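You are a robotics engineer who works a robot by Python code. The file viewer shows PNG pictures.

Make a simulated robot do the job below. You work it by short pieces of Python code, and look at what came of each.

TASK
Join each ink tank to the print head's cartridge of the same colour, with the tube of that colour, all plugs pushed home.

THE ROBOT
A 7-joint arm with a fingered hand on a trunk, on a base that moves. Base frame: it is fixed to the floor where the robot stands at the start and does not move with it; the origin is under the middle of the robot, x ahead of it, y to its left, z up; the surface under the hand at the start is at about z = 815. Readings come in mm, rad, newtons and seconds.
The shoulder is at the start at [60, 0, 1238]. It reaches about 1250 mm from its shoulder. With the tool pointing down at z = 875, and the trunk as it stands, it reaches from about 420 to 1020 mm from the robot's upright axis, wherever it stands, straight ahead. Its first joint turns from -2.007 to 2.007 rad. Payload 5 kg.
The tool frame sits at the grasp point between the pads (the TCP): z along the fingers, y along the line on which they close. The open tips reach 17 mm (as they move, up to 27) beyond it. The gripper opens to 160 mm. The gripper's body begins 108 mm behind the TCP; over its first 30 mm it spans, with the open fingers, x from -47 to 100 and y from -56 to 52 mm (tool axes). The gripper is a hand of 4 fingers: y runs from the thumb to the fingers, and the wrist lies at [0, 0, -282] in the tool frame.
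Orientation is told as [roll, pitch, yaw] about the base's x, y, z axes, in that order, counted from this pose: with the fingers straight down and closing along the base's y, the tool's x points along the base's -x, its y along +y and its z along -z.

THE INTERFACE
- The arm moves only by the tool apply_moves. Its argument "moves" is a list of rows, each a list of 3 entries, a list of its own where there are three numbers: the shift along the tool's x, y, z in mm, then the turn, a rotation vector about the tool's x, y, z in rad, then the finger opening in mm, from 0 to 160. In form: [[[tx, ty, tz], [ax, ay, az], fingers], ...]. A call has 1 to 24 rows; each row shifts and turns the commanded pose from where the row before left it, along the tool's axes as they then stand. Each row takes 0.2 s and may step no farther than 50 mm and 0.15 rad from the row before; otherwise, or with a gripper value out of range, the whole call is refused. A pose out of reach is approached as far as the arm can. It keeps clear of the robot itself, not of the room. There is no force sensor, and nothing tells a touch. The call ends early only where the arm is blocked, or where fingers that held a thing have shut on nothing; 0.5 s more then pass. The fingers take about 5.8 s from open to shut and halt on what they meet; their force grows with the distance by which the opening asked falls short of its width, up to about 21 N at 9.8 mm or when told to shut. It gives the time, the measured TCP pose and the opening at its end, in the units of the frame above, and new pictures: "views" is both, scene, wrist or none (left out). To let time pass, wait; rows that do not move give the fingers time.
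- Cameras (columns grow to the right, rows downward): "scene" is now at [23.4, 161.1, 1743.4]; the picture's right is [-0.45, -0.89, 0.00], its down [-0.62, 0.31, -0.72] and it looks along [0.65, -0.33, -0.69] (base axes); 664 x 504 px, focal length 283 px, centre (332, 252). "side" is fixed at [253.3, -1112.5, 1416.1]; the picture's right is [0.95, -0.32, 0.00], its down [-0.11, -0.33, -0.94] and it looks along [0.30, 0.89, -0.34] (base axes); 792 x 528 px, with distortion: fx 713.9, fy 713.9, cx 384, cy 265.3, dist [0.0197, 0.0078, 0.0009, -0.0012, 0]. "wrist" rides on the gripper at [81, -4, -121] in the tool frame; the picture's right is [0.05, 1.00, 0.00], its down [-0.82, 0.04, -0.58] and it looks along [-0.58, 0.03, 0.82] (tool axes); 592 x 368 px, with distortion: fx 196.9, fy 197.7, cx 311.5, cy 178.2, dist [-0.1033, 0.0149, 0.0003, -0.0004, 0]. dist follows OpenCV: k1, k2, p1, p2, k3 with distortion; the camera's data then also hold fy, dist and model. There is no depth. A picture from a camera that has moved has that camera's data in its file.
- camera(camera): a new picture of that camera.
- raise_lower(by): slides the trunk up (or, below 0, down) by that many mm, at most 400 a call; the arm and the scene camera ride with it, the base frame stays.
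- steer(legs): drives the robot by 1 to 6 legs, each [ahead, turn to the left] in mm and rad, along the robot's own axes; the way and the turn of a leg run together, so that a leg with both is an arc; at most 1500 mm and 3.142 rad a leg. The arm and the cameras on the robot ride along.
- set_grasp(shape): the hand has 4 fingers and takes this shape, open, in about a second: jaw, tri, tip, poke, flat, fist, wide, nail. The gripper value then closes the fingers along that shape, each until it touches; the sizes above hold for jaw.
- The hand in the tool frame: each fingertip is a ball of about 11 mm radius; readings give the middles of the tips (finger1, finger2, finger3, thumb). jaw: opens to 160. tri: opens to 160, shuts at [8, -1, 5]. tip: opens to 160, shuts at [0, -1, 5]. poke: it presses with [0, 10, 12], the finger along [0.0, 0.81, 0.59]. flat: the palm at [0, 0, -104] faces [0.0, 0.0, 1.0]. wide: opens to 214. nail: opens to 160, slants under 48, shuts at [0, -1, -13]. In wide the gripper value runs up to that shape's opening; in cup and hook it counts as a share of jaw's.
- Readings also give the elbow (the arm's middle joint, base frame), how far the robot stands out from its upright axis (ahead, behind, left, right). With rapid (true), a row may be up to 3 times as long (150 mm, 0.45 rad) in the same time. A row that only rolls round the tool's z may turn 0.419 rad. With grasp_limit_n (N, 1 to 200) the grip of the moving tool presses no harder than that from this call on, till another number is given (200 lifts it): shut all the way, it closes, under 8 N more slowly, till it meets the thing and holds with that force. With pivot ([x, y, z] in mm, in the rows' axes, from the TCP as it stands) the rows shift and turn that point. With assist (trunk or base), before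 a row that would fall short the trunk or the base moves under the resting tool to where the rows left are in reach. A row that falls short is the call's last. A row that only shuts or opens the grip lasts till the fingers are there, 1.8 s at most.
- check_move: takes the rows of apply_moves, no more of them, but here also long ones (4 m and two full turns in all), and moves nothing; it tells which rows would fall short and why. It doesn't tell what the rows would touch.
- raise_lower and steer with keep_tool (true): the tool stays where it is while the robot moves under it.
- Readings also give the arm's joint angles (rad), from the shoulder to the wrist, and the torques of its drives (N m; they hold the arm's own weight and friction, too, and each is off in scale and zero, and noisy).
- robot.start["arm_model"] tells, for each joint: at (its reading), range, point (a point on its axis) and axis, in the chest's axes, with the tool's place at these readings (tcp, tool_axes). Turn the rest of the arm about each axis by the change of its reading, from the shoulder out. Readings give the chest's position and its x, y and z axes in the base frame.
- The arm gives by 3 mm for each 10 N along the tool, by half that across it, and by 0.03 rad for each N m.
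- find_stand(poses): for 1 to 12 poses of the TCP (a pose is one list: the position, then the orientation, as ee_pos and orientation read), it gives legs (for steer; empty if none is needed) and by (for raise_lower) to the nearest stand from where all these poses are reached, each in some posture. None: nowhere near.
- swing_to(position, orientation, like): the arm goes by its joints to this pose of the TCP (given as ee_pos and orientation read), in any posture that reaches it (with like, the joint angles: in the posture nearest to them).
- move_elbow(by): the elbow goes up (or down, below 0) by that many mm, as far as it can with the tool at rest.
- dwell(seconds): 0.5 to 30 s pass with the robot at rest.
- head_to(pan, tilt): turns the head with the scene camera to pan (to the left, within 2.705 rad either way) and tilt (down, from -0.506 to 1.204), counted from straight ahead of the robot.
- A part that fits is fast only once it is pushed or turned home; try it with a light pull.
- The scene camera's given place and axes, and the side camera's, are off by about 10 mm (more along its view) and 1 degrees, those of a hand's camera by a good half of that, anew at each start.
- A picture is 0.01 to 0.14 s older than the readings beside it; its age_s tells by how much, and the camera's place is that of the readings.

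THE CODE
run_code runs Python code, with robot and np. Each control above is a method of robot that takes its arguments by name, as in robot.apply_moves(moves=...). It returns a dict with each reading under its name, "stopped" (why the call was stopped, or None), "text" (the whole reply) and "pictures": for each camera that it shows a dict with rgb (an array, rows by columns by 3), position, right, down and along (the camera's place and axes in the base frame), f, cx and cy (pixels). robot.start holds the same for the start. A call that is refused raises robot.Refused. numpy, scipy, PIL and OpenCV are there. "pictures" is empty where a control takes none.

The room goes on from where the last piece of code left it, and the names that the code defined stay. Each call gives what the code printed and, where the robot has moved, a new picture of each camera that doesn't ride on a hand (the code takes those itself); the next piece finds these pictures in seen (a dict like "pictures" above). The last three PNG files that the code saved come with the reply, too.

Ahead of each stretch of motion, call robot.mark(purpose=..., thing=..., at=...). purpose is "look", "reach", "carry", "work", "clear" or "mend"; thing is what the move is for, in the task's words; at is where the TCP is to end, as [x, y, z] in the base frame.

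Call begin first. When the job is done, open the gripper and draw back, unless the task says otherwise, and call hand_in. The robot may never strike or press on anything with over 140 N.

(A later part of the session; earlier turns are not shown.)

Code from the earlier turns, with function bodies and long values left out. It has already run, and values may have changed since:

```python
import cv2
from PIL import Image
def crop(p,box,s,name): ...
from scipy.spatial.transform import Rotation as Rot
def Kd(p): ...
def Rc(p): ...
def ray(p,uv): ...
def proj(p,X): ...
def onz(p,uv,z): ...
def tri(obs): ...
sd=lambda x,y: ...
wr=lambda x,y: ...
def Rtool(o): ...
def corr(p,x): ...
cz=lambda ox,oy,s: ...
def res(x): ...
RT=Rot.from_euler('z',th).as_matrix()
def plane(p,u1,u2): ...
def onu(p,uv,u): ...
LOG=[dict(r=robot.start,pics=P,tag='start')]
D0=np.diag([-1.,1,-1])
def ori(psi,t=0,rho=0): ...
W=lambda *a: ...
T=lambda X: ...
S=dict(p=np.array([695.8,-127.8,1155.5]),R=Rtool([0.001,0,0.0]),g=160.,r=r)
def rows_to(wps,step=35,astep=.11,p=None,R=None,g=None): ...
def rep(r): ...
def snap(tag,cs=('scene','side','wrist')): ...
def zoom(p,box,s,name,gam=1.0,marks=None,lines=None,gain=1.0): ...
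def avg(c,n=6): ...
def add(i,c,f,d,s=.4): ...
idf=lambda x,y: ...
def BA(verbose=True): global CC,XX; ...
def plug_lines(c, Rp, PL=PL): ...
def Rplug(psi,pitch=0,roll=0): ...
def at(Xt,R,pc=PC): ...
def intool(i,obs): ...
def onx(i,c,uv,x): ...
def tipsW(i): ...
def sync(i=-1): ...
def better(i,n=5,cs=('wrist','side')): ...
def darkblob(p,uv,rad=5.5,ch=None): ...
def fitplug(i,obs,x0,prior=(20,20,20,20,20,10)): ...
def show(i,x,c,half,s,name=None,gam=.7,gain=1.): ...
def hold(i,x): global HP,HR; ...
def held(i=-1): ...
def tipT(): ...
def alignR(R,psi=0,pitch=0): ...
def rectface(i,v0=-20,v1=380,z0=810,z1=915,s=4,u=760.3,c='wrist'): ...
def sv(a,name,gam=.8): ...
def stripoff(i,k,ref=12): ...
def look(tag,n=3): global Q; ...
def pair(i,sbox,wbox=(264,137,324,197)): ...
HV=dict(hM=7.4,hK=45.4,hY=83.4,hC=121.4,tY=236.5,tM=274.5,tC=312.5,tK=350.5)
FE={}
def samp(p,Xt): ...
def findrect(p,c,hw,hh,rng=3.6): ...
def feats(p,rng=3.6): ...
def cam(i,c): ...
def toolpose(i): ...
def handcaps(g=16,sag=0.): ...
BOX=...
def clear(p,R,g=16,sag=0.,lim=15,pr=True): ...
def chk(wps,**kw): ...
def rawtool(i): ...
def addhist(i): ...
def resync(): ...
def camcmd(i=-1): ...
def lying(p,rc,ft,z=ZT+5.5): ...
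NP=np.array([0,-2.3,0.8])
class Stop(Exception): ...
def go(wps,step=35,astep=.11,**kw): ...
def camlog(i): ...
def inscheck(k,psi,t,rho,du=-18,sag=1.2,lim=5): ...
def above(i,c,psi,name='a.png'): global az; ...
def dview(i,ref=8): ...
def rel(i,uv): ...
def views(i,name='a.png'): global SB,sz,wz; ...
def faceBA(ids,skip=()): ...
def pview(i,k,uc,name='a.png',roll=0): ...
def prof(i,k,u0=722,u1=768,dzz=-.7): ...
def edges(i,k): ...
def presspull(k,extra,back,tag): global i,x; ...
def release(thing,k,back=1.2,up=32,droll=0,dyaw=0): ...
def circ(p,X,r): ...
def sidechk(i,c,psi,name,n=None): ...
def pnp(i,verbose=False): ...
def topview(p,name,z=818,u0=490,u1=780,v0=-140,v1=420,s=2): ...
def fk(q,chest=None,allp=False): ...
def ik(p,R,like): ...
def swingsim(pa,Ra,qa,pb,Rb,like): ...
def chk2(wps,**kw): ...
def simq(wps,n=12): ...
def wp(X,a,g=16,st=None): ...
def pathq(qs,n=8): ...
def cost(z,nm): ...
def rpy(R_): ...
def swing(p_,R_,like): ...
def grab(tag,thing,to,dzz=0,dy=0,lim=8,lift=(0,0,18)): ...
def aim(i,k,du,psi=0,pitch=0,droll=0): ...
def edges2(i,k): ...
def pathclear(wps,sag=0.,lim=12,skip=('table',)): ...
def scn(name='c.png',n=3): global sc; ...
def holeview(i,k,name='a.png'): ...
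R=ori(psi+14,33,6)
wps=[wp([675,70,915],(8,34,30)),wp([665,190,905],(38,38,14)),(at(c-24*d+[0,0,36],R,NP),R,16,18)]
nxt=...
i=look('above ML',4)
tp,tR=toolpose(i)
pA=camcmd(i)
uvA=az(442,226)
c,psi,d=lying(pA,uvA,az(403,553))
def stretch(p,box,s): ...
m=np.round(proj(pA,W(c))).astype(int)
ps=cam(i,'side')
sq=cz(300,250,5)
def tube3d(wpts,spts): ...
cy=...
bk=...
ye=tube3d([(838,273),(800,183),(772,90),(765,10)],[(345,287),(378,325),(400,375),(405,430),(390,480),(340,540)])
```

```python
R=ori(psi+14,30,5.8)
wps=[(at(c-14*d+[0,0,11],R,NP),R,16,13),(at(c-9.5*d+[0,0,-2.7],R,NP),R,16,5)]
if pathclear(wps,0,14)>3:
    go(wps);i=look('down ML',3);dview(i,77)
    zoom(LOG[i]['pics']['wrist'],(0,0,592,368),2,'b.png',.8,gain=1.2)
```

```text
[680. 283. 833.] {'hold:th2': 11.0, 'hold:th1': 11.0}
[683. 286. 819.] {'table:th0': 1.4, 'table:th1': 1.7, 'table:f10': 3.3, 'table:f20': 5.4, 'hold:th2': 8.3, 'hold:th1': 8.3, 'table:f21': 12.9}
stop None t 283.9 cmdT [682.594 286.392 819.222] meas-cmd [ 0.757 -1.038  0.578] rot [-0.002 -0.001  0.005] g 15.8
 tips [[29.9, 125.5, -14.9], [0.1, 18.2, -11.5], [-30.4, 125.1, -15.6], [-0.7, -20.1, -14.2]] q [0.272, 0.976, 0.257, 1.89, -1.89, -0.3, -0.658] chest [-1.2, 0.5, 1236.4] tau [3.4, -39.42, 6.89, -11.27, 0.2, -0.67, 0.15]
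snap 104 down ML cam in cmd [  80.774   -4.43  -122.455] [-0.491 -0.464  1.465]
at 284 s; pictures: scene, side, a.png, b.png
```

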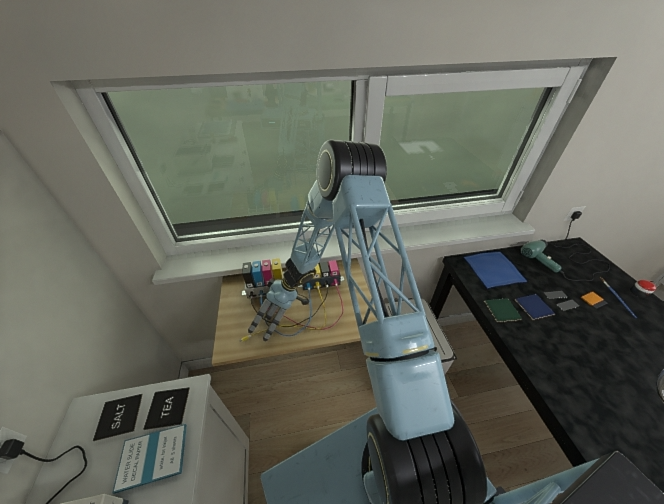

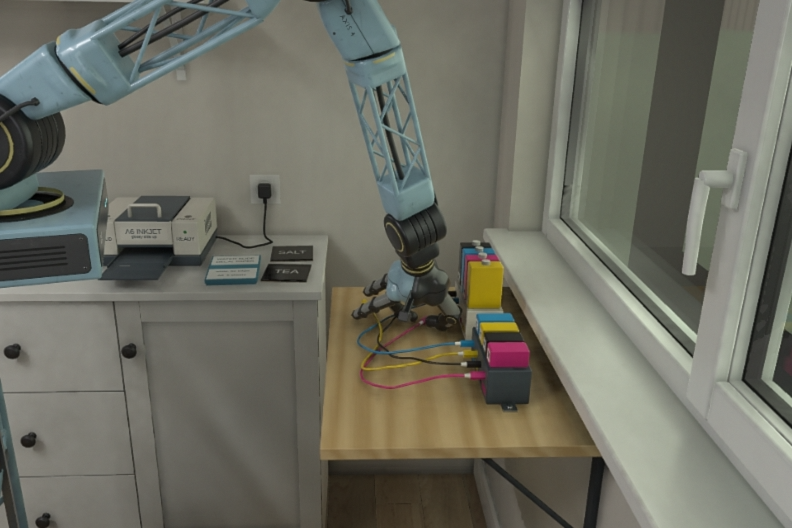

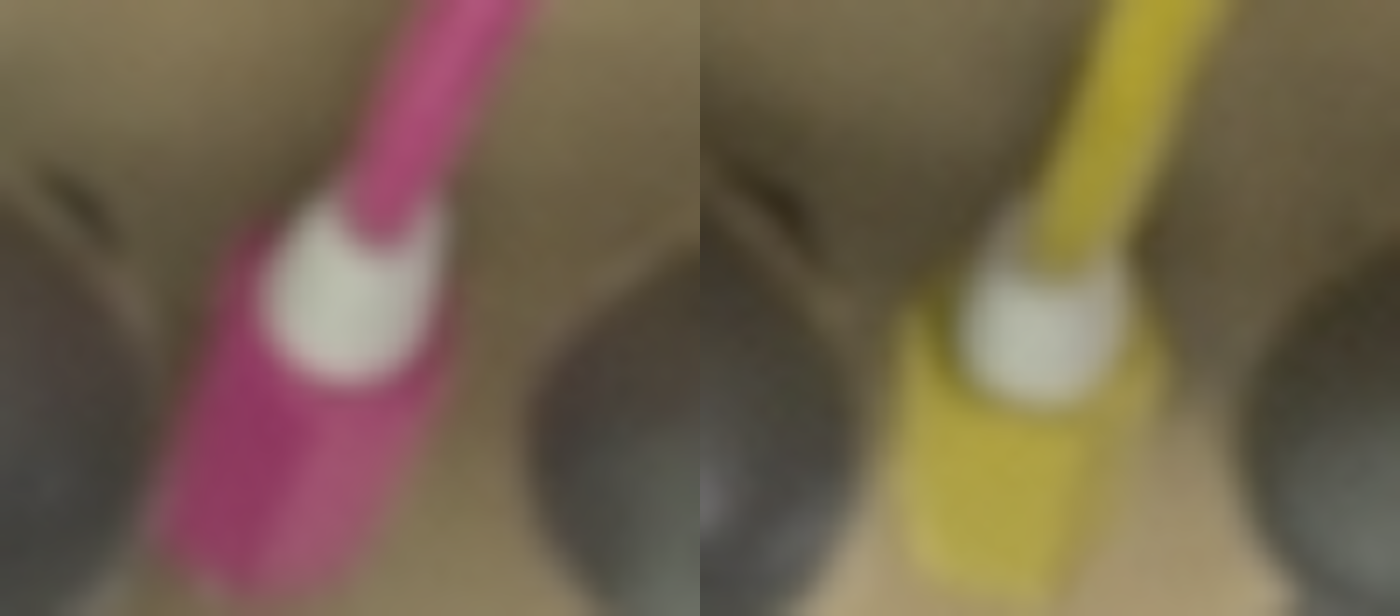

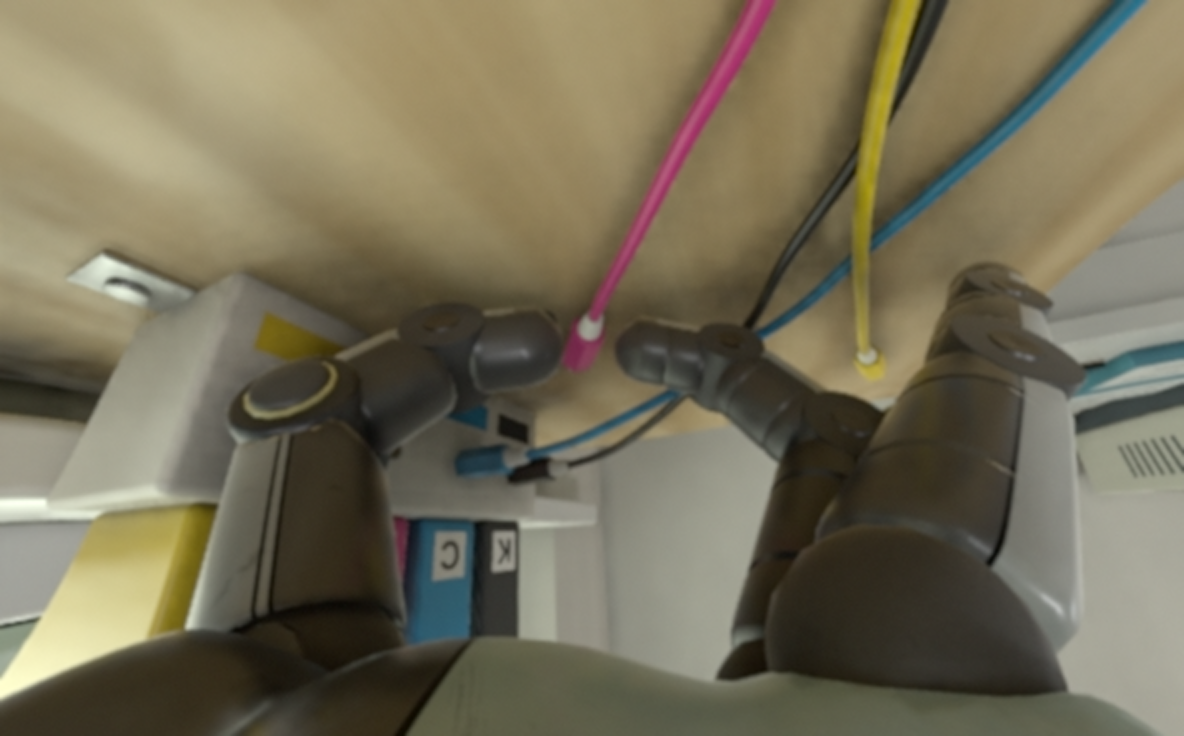

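```python
p=S['p']+[0,0,-1.1]
go([(p,None,None),(p,None,0),(p,None,0)],grasp_limit_n=7)
j1=look('shutML',2)
if 2.5<S['r']['gripper_width']<8:
    robot.mark(purpose='carry',thing='magenta tube far plug',at=list(W(712,HV['tM'],853)))
    X=T(S['p']+S['R']@NP)
    go([wp(X+[0,0,6],(psi+14,30,6.5),0,6),wp(X+[-2,-4,19],(psi+12,30,11),0,6.5)])
j2=look('liftML',2);dview(j1,j2)
zoom(LOG[j2]['pics']['wrist'],(0,0,592,368),2,'b.png',.8,gain=1.2);
```

```text
stop None t 285.6 cmdT [682.594 286.392 818.122] meas-cmd [0.078 0.951 0.878] rot [-0.     0.006  0.002] g 4.8
 tips [[29.9, 117.0, -8.4], [0.2, 11.6, -11.1], [-29.5, 110.9, -3.4], [-0.5, -16.6, -14.3]] q [0.265, 0.976, 0.248, 1.888, -1.897, -0.311, -0.644] chest [-1.4, 0.6, 1236.4] tau [3.05, -39.81, 3.88, -10.92, 0.0, -0.16, -0.07]
snap 105 shutML cam in cmd [  80.927   -5.627 -123.032] [-0.494 -0.46   1.47 ]
stop None t 287.1 cmdT [680.697 282.43  837.319] meas-cmd [-1.624  0.439  1.181] rot [0.    0.002 0.001] g 4.9
 tips [[29.5, 110.9, -4.7], [0.4, 11.0, -11.9], [-30.1, 104.8, -1.0], [0.3, -15.2, -14.4]] q [0.218, 0.942, 0.162, 1.874, -1.97, -0.44, -0.473] chest [-1.0, 0.5, 1236.4] tau [2.82, -39.81, 4.11, -11.44, 0.01, -0.98, 0.3]
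snap 106 liftML cam in cmd [  81.251   -3.667 -122.76 ] [-0.491 -0.465  1.468]
at 287 s; pictures: scene, side, a.png, b.png
```

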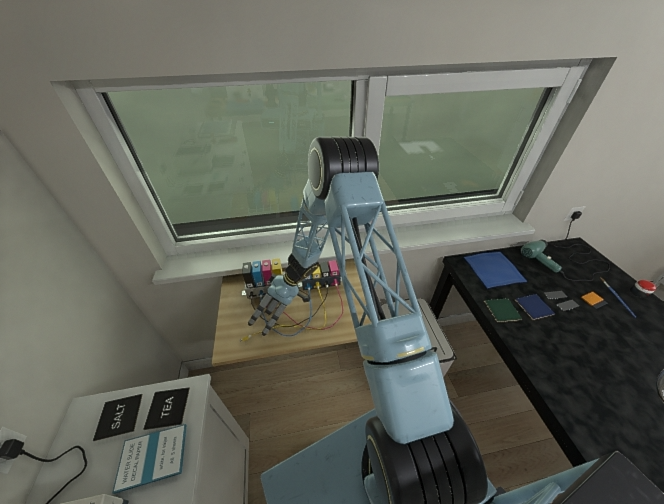

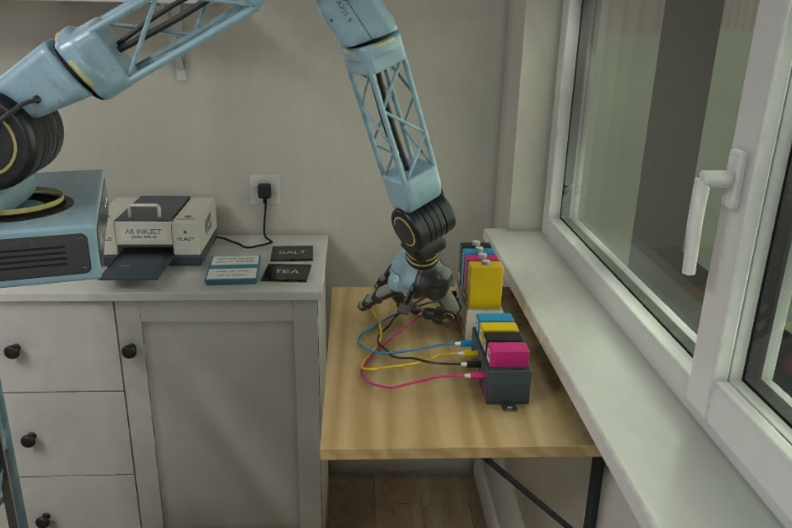

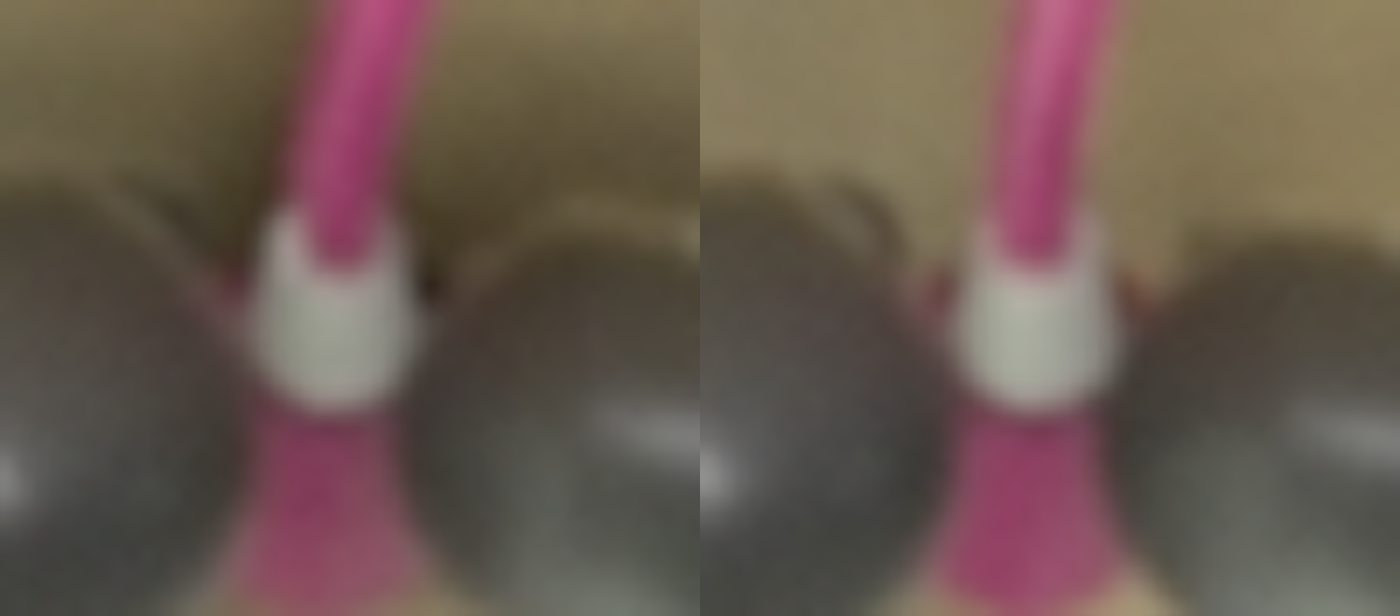

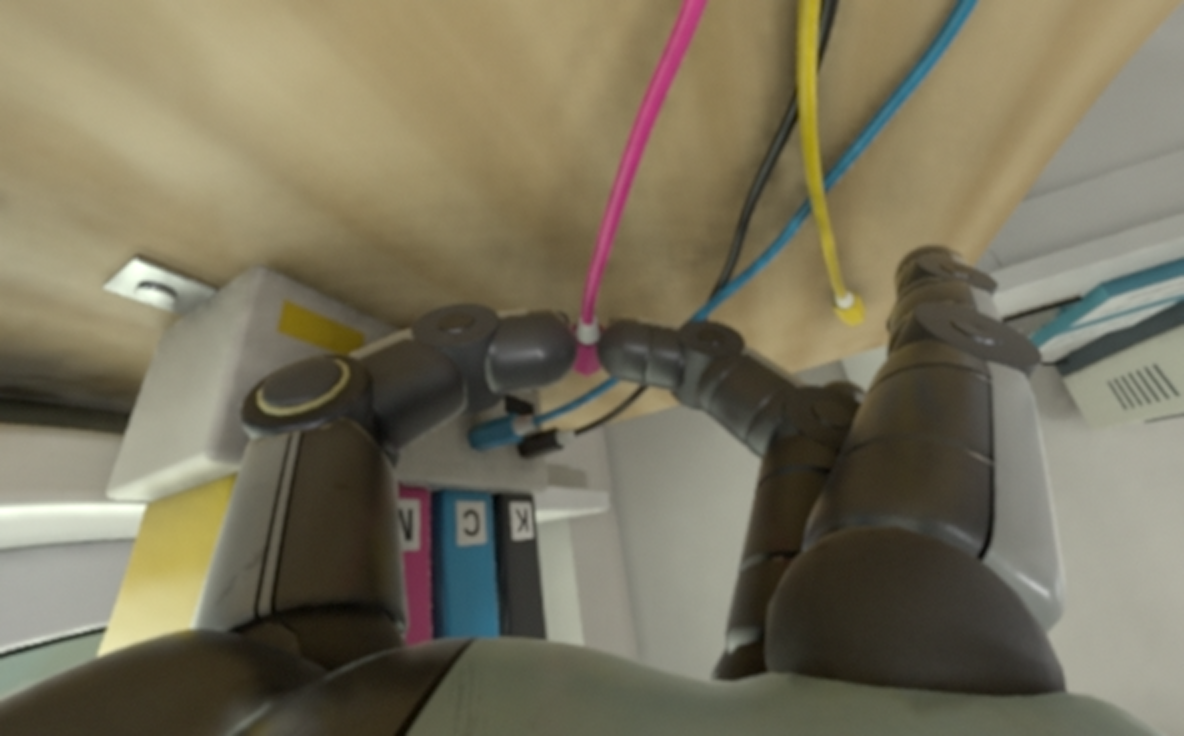

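```python
def maxu(k,ps_,t_,rho_,sag,dv=0):
    R_=ori(ps_,t_,rho_);B=dict(BOX)
    if k=='tY': BOX['pM']=([727,268,849.5],[760,281,862])
    for u in np.arange(722,748,.5):
        o=clear(at([u,HV[k]+.7+dv,852.5],R_,NP),R_,4,sag,12,False)
        if min([v for kk,v in o.items() if 'f3' in kk]+[99])<1.5: break
    BOX.clear();BOX.update(B)
    return u-.5,min([v for kk,v in o.items() if 'f2' in kk and kk[0] in 'pa']+[99]),min([v for kk,v in o.items() if 'f1' in kk]+[99])
for t_ in (28,32,36):
    for rho_ in (9,12,15):
        print(t_,rho_,[(ps_,)+tuple(float(a) for a in maxu('tM',ps_,t_,rho_,1.45,-1.5)[:2]) for ps_ in (0,4,6,8,10,12,14)])
```

```text
28 9 [(0, 721.5, 5.1), (4, 725.5, 5.4), (6, 728.5, 4.3), (8, 732.0, 3.2), (10, 735.5, 2.5), (12, 739.0, 2.1), (14, 742.5, 2.1)]
28 12 [(0, 721.5, 7.0), (4, 725.5, 6.8), (6, 728.5, 5.7), (8, 732.0, 4.7), (10, 735.5, 4.1), (12, 739.0, 3.9), (14, 742.0, 4.0)]
28 15 [(0, 721.5, 8.8), (4, 727.0, 7.4), (6, 730.5, 6.3), (8, 734.0, 5.7), (10, 737.0, 5.5), (12, 740.5, 5.6), (14, 744.0, 5.9)]
32 9 [(0, 721.5, 4.5), (4, 726.0, 4.8), (6, 729.5, 4.0), (8, 732.5, 3.0), (10, 736.0, 2.2), (12, 739.5, 1.7), (14, 743.0, 1.6)]
32 12 [(0, 721.5, 6.4), (4, 726.5, 6.4), (6, 730.0, 5.1), (8, 733.0, 4.3), (10, 736.5, 3.7), (12, 740.0, 3.4), (14, 743.5, 3.5)]
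32 15 [(0, 722.0, 8.2), (4, 728.5, 6.7), (6, 732.0, 5.7), (8, 735.5, 5.1), (10, 739.0, 5.0), (12, 742.0, 5.1), (14, 745.5, 5.4)]
36 9 [(0, 721.5, 3.8), (4, 726.5, 4.1), (6, 730.0, 3.8), (8, 733.5, 2.5), (10, 737.0, 1.7), (12, 740.5, 1.1), (14, 743.5, 1.1)]
36 12 [(0, 721.5, 5.7), (4, 728.0, 5.6), (6, 731.5, 4.3), (8, 734.5, 3.6), (10, 738.0, 3.0), (12, 741.5, 2.8), (14, 745.0, 2.9)]
36 15 [(0, 723.0, 7.5), (4, 729.5, 6.1), (6, 732.5, 5.3), (8, 736.0, 4.7), (10, 739.5, 4.5), (12, 743.0, 4.5), (14, 746.0, 4.8)]
at 287 s; pictures: none, as the robot has not moved
```

```python
wps=[wp([690,272,858],(42,31,15),0,10),wp([703,271,858],(16,31,15),0,10),wp([713,271.5,852],(6,30,15),0,6)]
if pathclear(wps,1.45,12)>3:
    go(wps,grasp_limit_n=7,astep=.09)
    i=look('preMT',6);addhist(i);resync();pnp(i,True);holeview(i,'tM','b.png');views(i);zoom(LOG[i]['pics']['wrist'],(0,0,592,368),2,'c.png',.8,gain=1.2)
```

```text
[688. 273. 859.] {'table:f10': 10.3}
[702. 273. 859.] {}
[712. 273. 853.] {'atC:f20': 9.6, 'atC:f21': 10.0}
stop None t 290.3 cmdT [712.389 273.489 853.264] meas-cmd [1.105 0.482 0.436] rot [ 0.001  0.002 -0.004] g 4.8
 tips [[29.8, 94.5, 4.4], [0.4, 11.0, -11.9], [-30.1, 99.4, 3.3], [0.3, -15.2, -14.4]] q [-0.091, 0.864, -0.049, 2.054, -0.367, -0.374, -0.869] chest [1.6, -1.2, 1239.1] tau [4.56, -38.55, 0.93, -10.52, -0.2, -1.16, 0.15]
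snap 107 preMT cam in cmd [  80.636   -4.219 -121.661] [-0.488 -0.47   1.469]
resync [ 0.083 -0.029  0.039] [ 0.  0. -0.] rms 0.71
pnp 107 7 rms px 0.19 cam [592.184 250.524 920.518] [ 1.037  0.792  1.13  -0.007 -0.    -0.002]
{'lhY': [-0.07, -0.03], 'ltY': [-0.07, 0.1], 'ltM': [0.03, 0.11], 'ltC': [0.03, 0.11], 'shC': [0.19, -0.2], 'lhC': [0.02, 0.17], 'ltK': [-0.1, -0.61]}
NP [714.826 271.632 853.897] cmd [713.082 271.471 852.039]
at 290 s; pictures: scene, side, b.png, a.png, c.png
```

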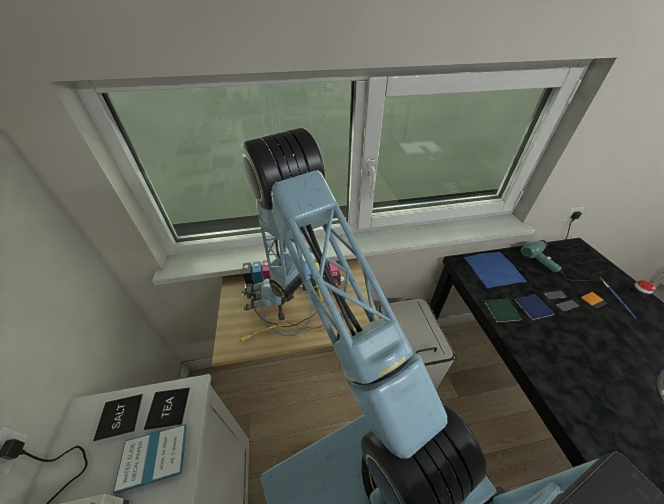

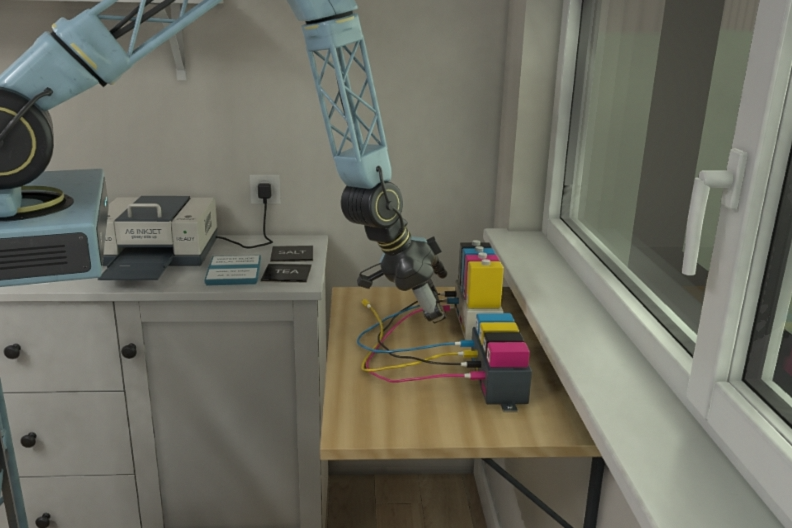

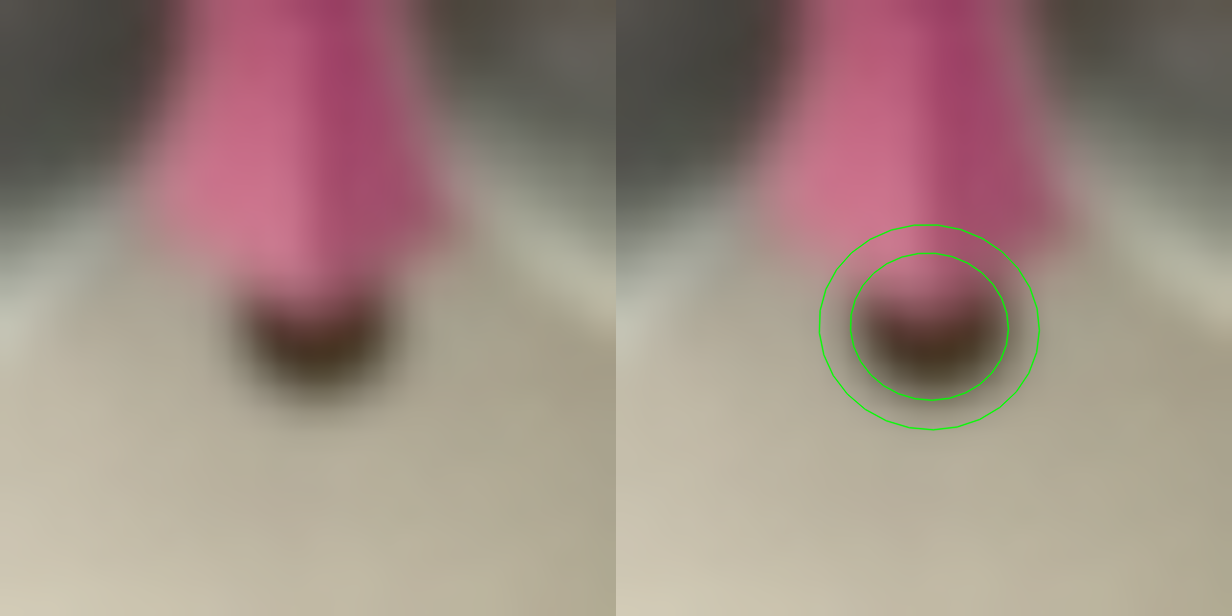

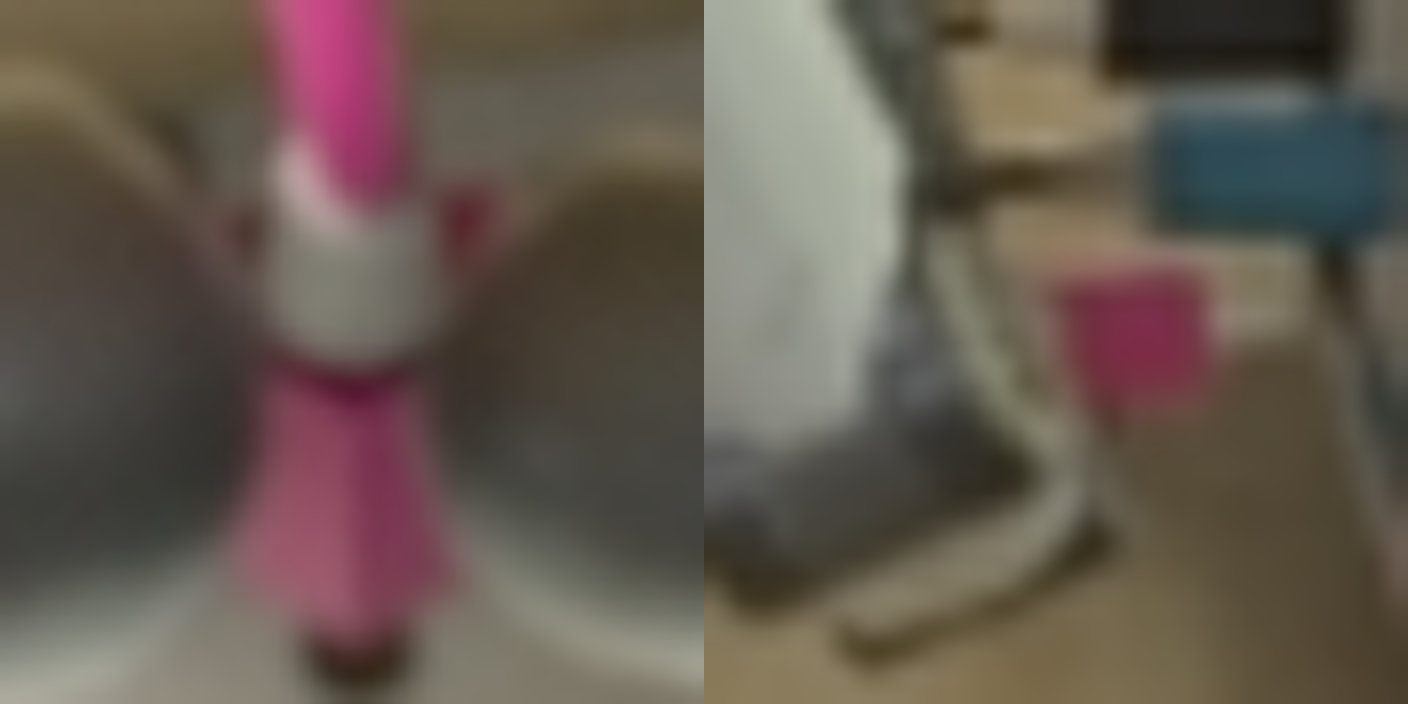

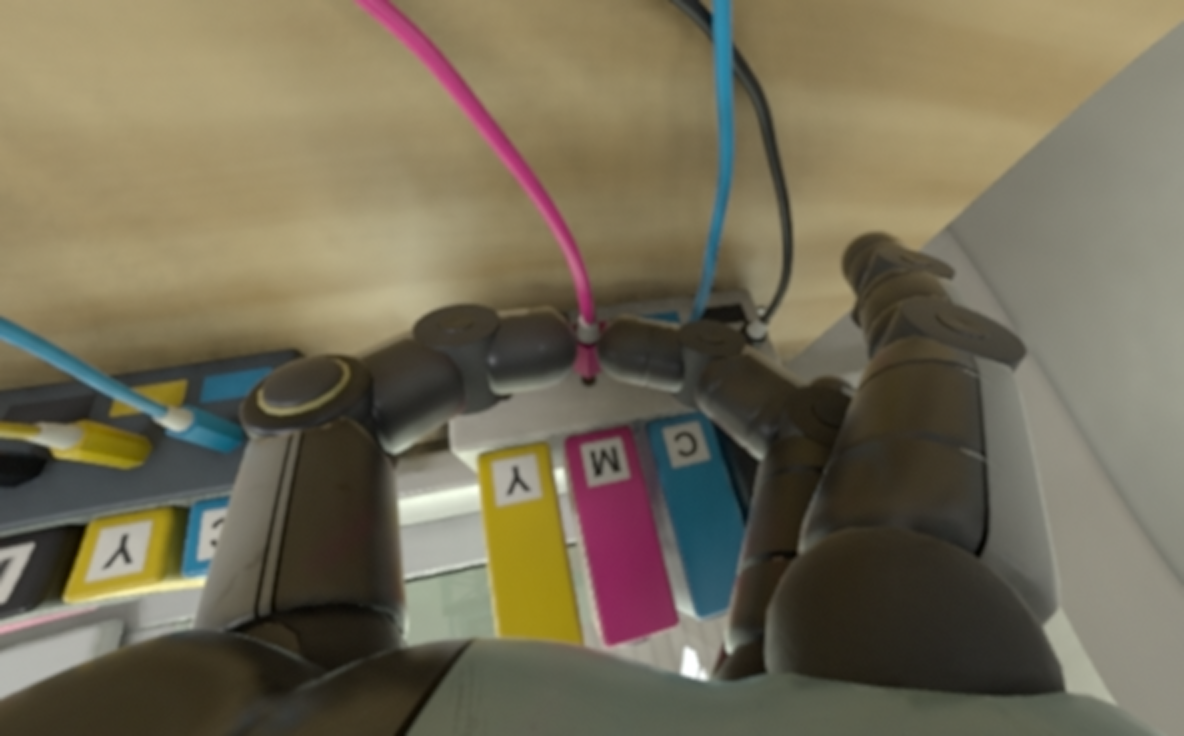

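```python
x=fitplug(i,[('wrist',(-12,0,6.4),wz(352,404),.3),('wrist','rc',wz(350,288),(.3,.6)),('wrist',(12,0,6.4),wz(351,657),(.3,.4)),('wrist',(12,-5.54,3.2),wz(222,585),.6),('wrist',(12,5.54,3.2),wz(465,592),.6),('wrist','col',wz(349,182),(.5,1)),('side','fc',np.array(sz(1215,337))-[0,.3],.3),('side','tip',np.array(sz(1318,326))-[0,.3],(1,.4))],[724,272,856,5,0,15],prior=(20,20,20,20,20,6))
xs=x.copy();xs[5]+=30
Image.fromarray(np.hstack([show(i,xs,'wrist',22,16,gain=1.6),show(i,xs,'side',16,22,gain=1.4)])).save('a.png')
k='tM';hold(i,x);tp,tR=toolpose(i);print('NP in plug',Rplug(*x[3:]).T@(tp+tR@NP-W(x[:3])))
def f3clear(p_,R_,F=None):
    F=np.array(S['r']['fingertips'][2]) if F is None else np.array(F);X=T(p_+R_@F);o=[]
    for b in ('tanks','hold'):
        lo,hi=BOX[b];q=np.maximum(np.array(lo)-X,X-np.array(hi));o.append(round(float(np.linalg.norm(np.maximum(q,0))+min(q.max(),0)-10.5),1))
    return X.round(1),o
for ps_ in (3,4,5,6):
    p1,Ri=aim(i,k,2.5,ps_,1);off=tp-S['p'];print(ps_,T(p1-S['p']),Rot.from_matrix(RT.T@Ri@D0.T).as_euler('ZXY',degrees=True),f3clear(p1+off,Ri),f3clear(p1+off,Ri,[-30,94,4.3]))
```

```text
plug [725.987 271.547 857.081   2.461   3.718  10.336] tip [746.924 272.447 858.443] res [-0.1  0.8 -0.1 -0.7 -0.7 -1.4  1.4  0.6 -0.9 -0.4  0.3 -1.   0.6 -1.5  0.  -0.8]
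wrist (np.int64(271), np.int64(152), np.int64(315), np.int64(196)) 16
side (np.int64(428), np.int64(292), np.int64(460), np.int64(324)) 22
NP in plug [-11.33    0.115  -2.516]
3 [15.748  1.739 -1.143] [  5.791  15.129 -27.184] (array([748.7, 370.9, 890.4]), [4.9, 5.8]) (array([749.6, 366. , 888.1]), [3.2, 3.6])
4 [15.738  1.165 -1.145] [  6.79   15.088 -27.182] (array([747. , 370.6, 890.3]), [6.4, 6.9]) (array([748. , 365.7, 888. ]), [4.8, 4.8])
5 [15.738  0.591 -1.147] [  7.789  15.047 -27.18 ] (array([745.3, 370.4, 890.3]), [8.0, 8.2]) (array([746.4, 365.5, 887.9]), [6.4, 6.0])
6 [15.748  0.017 -1.148] [  8.788  15.006 -27.178] (array([743.7, 370.1, 890.2]), [9.5, 9.5]) (array([744.8, 365.2, 887.9]), [8.0, 7.4])
at 290 s; pictures: a.png
```

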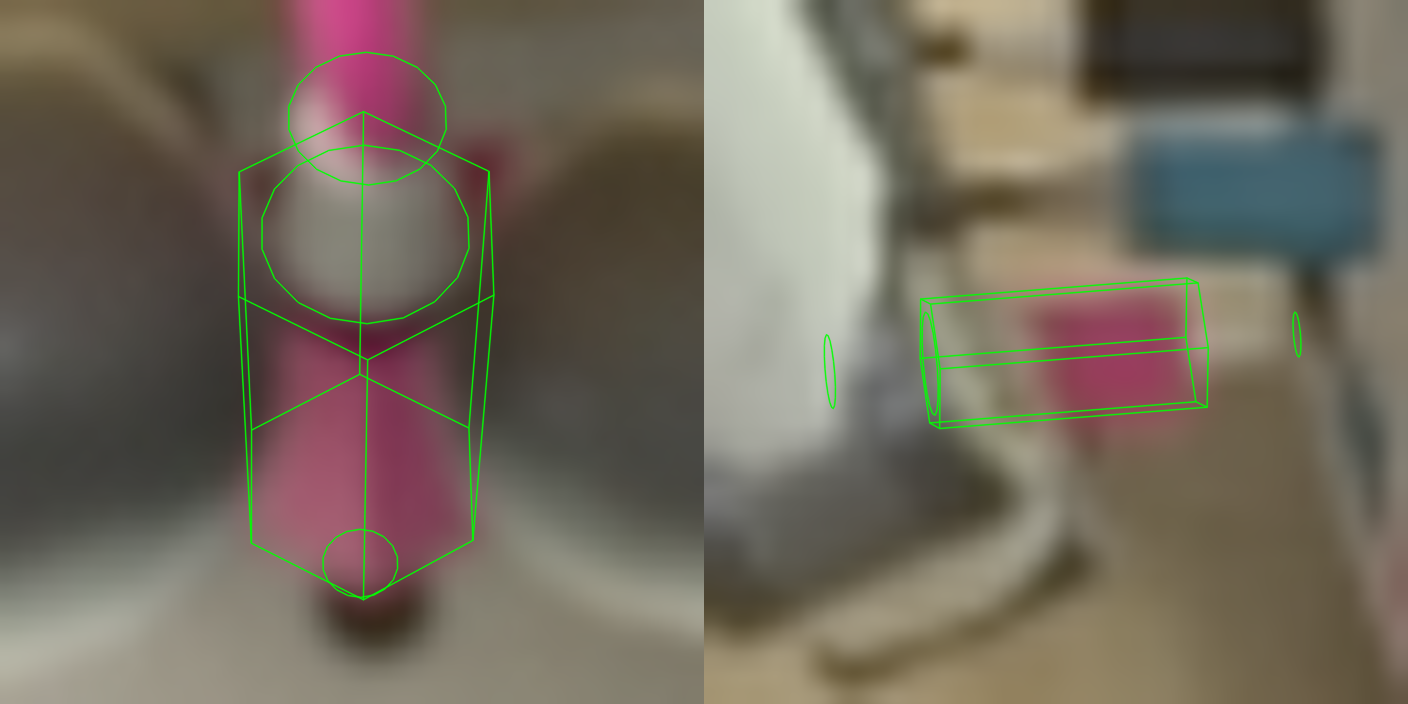

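```python
p1,Ri=aim(i,k,-4,3.5,1);p1=p1+W(0,.1,0)
robot.mark(purpose='work',thing='magenta plug into ink tank M',at=list(p1+W(14,0,0)))
wps=[(p1,Ri,0,4),(p1+W(7.5,0,0),Ri,0,2)]
if pathclear(wps,1.45,10)>2:
    go(wps,grasp_limit_n=9)
    i=look('pushMT1',4);pnp(i);x=held(i);tp,tR=toolpose(i);e=edges(i,k);print(x,e,T(tp-S['p']),f3clear(tp,tR));pview(i,k,x[0],roll=x[5]+30)
```

```text
[722. 275. 852.] {'atC:f20': 8.3, 'hold:f30': 8.8, 'atC:f21': 9.1}
[729. 275. 852.] {'hold:f30': 1.7, 'tanks:f30': 3.7, 'pC:f20': 6.1, 'atC:f20': 8.3, 'pC:f21': 8.3, 'atC:f21': 9.1}
at 290 s; pictures: none, as the robot has not moved
```

```python
p1,Ri=aim(i,k,-4,3.8,1);p1=p1+W(0,.1,0)
wps=[(p1,Ri,0,4),(p1+W(7.5,0,0),Ri,0,2)]
go(wps,grasp_limit_n=9)
i=look('pushMT1',4);pnp(i);x=held(i);tp,tR=toolpose(i);e=edges(i,k);print(x,e,T(tp-S['p']),f3clear(tp,tR));pview(i,k,x[0],roll=x[5]+30)
```

```text
stop None t 292.3 cmdT [729.21  274.84  852.159] meas-cmd [ 1.    -0.724  0.041] rot [-0.    -0.005 -0.004] g 4.5
 tips [[30.0, 104.9, 0.2], [-0.4, 11.9, -10.6], [-30.0, 105.1, -0.7], [0.3, -15.2, -14.4]] q [-0.012, 0.874, 0.026, 1.991, -0.45, -0.276, -0.845] chest [1.4, -1.0, 1239.1] tau [4.24, -39.42, 2.06, -12.6, -0.05, -1.33, 0.19]
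snap 108 pushMT1 cam in cmd [  82.57    -4.937 -119.746] [-0.494 -0.472  1.47 ]
pnp 108 4 rms px 0.29 cam [611.289 249.278 922.061] [ 1.073  0.06   0.673 -0.007 -0.005 -0.013]
[741.917 272.5   853.022   3.779   1.371   9.784] (np.float64(752.1), np.float64(734.1)) [ 0.822 -0.546 -0.613] (array([744.8, 374.8, 891.8]), [10.0, 9.6])
wrist (np.int64(274), np.int64(155), np.int64(318), np.int64(199)) 16
side (np.int64(436), np.int64(292), np.int64(468), np.int64(324)) 22
at 292 s; pictures: scene, side, a.png
```

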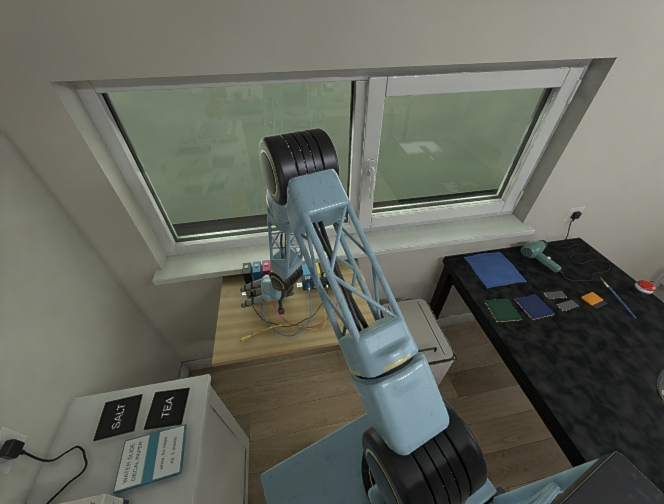

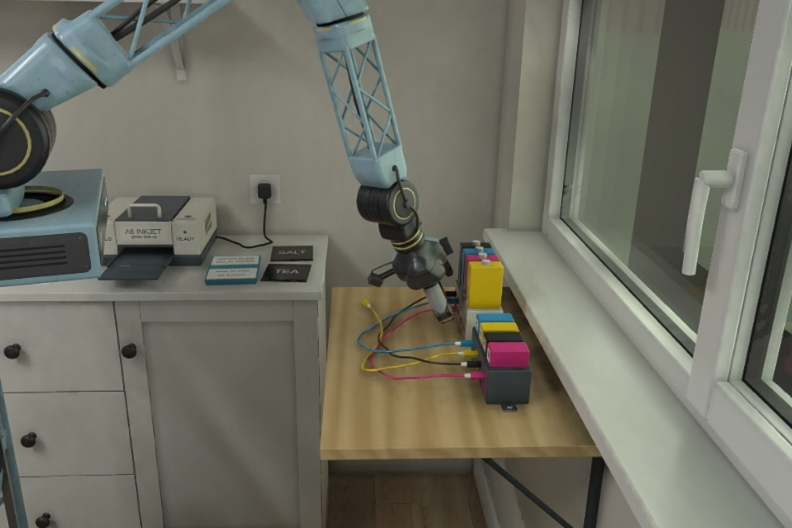

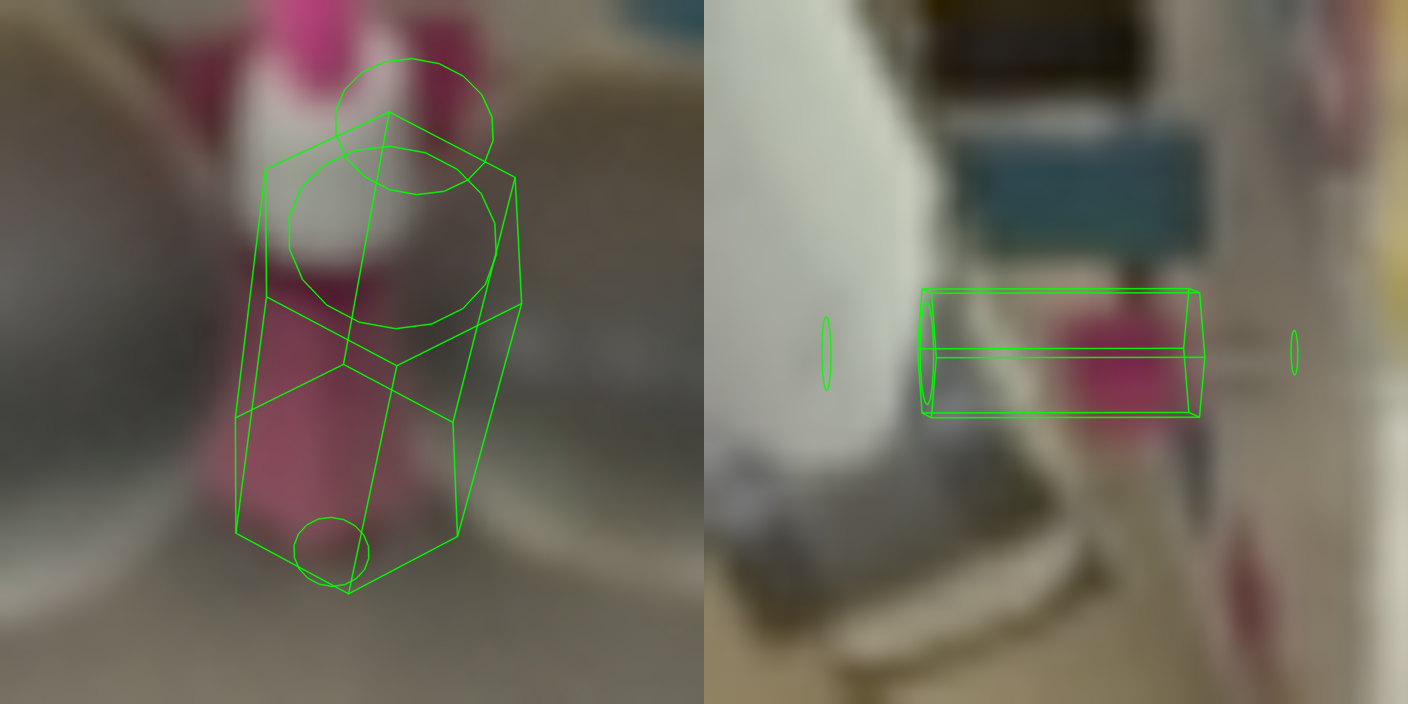

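```python
Q=better(i,12);pnp(i,True);x=held(i);tp,tR=toolpose(i);print(x,T(tp-S['p']))
def featview(i,name,box=(0,120,420,300),s=3):
    p=cam(i,'wrist');L=[]
    for kk,(c_,hw,hh) in FE.items():
        if (W(c_)-p['position'])@p['along']>40 and abs(c_[1]-T(p['position'])[1])<220: L.append(proj(p,[W(c_+[0,a*hw,b*hh]) for a,b in ((-1,-1),(1,-1),(1,1),(-1,1),(-1,-1))]))
    zoom(p,box,s,name,.7,gain=1.7,lines=L)
featview(i,'b.png');featview(i,'c.png',(225,135,385,265),8)
views(i)
```

```text
pnp 108 5 rms px 0.27 cam [611.406 249.387 922.279] [ 1.212  0.29   0.708 -0.006 -0.005 -0.011]
{'shC': [0.2, -0.06], 'lhC': [-0.09, 0.24], 'ltY': [0.06, 0.44], 'shY': [0.01, -0.17], 'ltC': [-0.15, -0.63]}
[741.958 272.619 853.098   3.711   1.295   9.918] [ 0.863 -0.411 -0.515]
NP [730.675 272.434 850.384] cmd [729.807 272.86  850.873]
at 292 s; pictures: b.png, c.png, a.png
```

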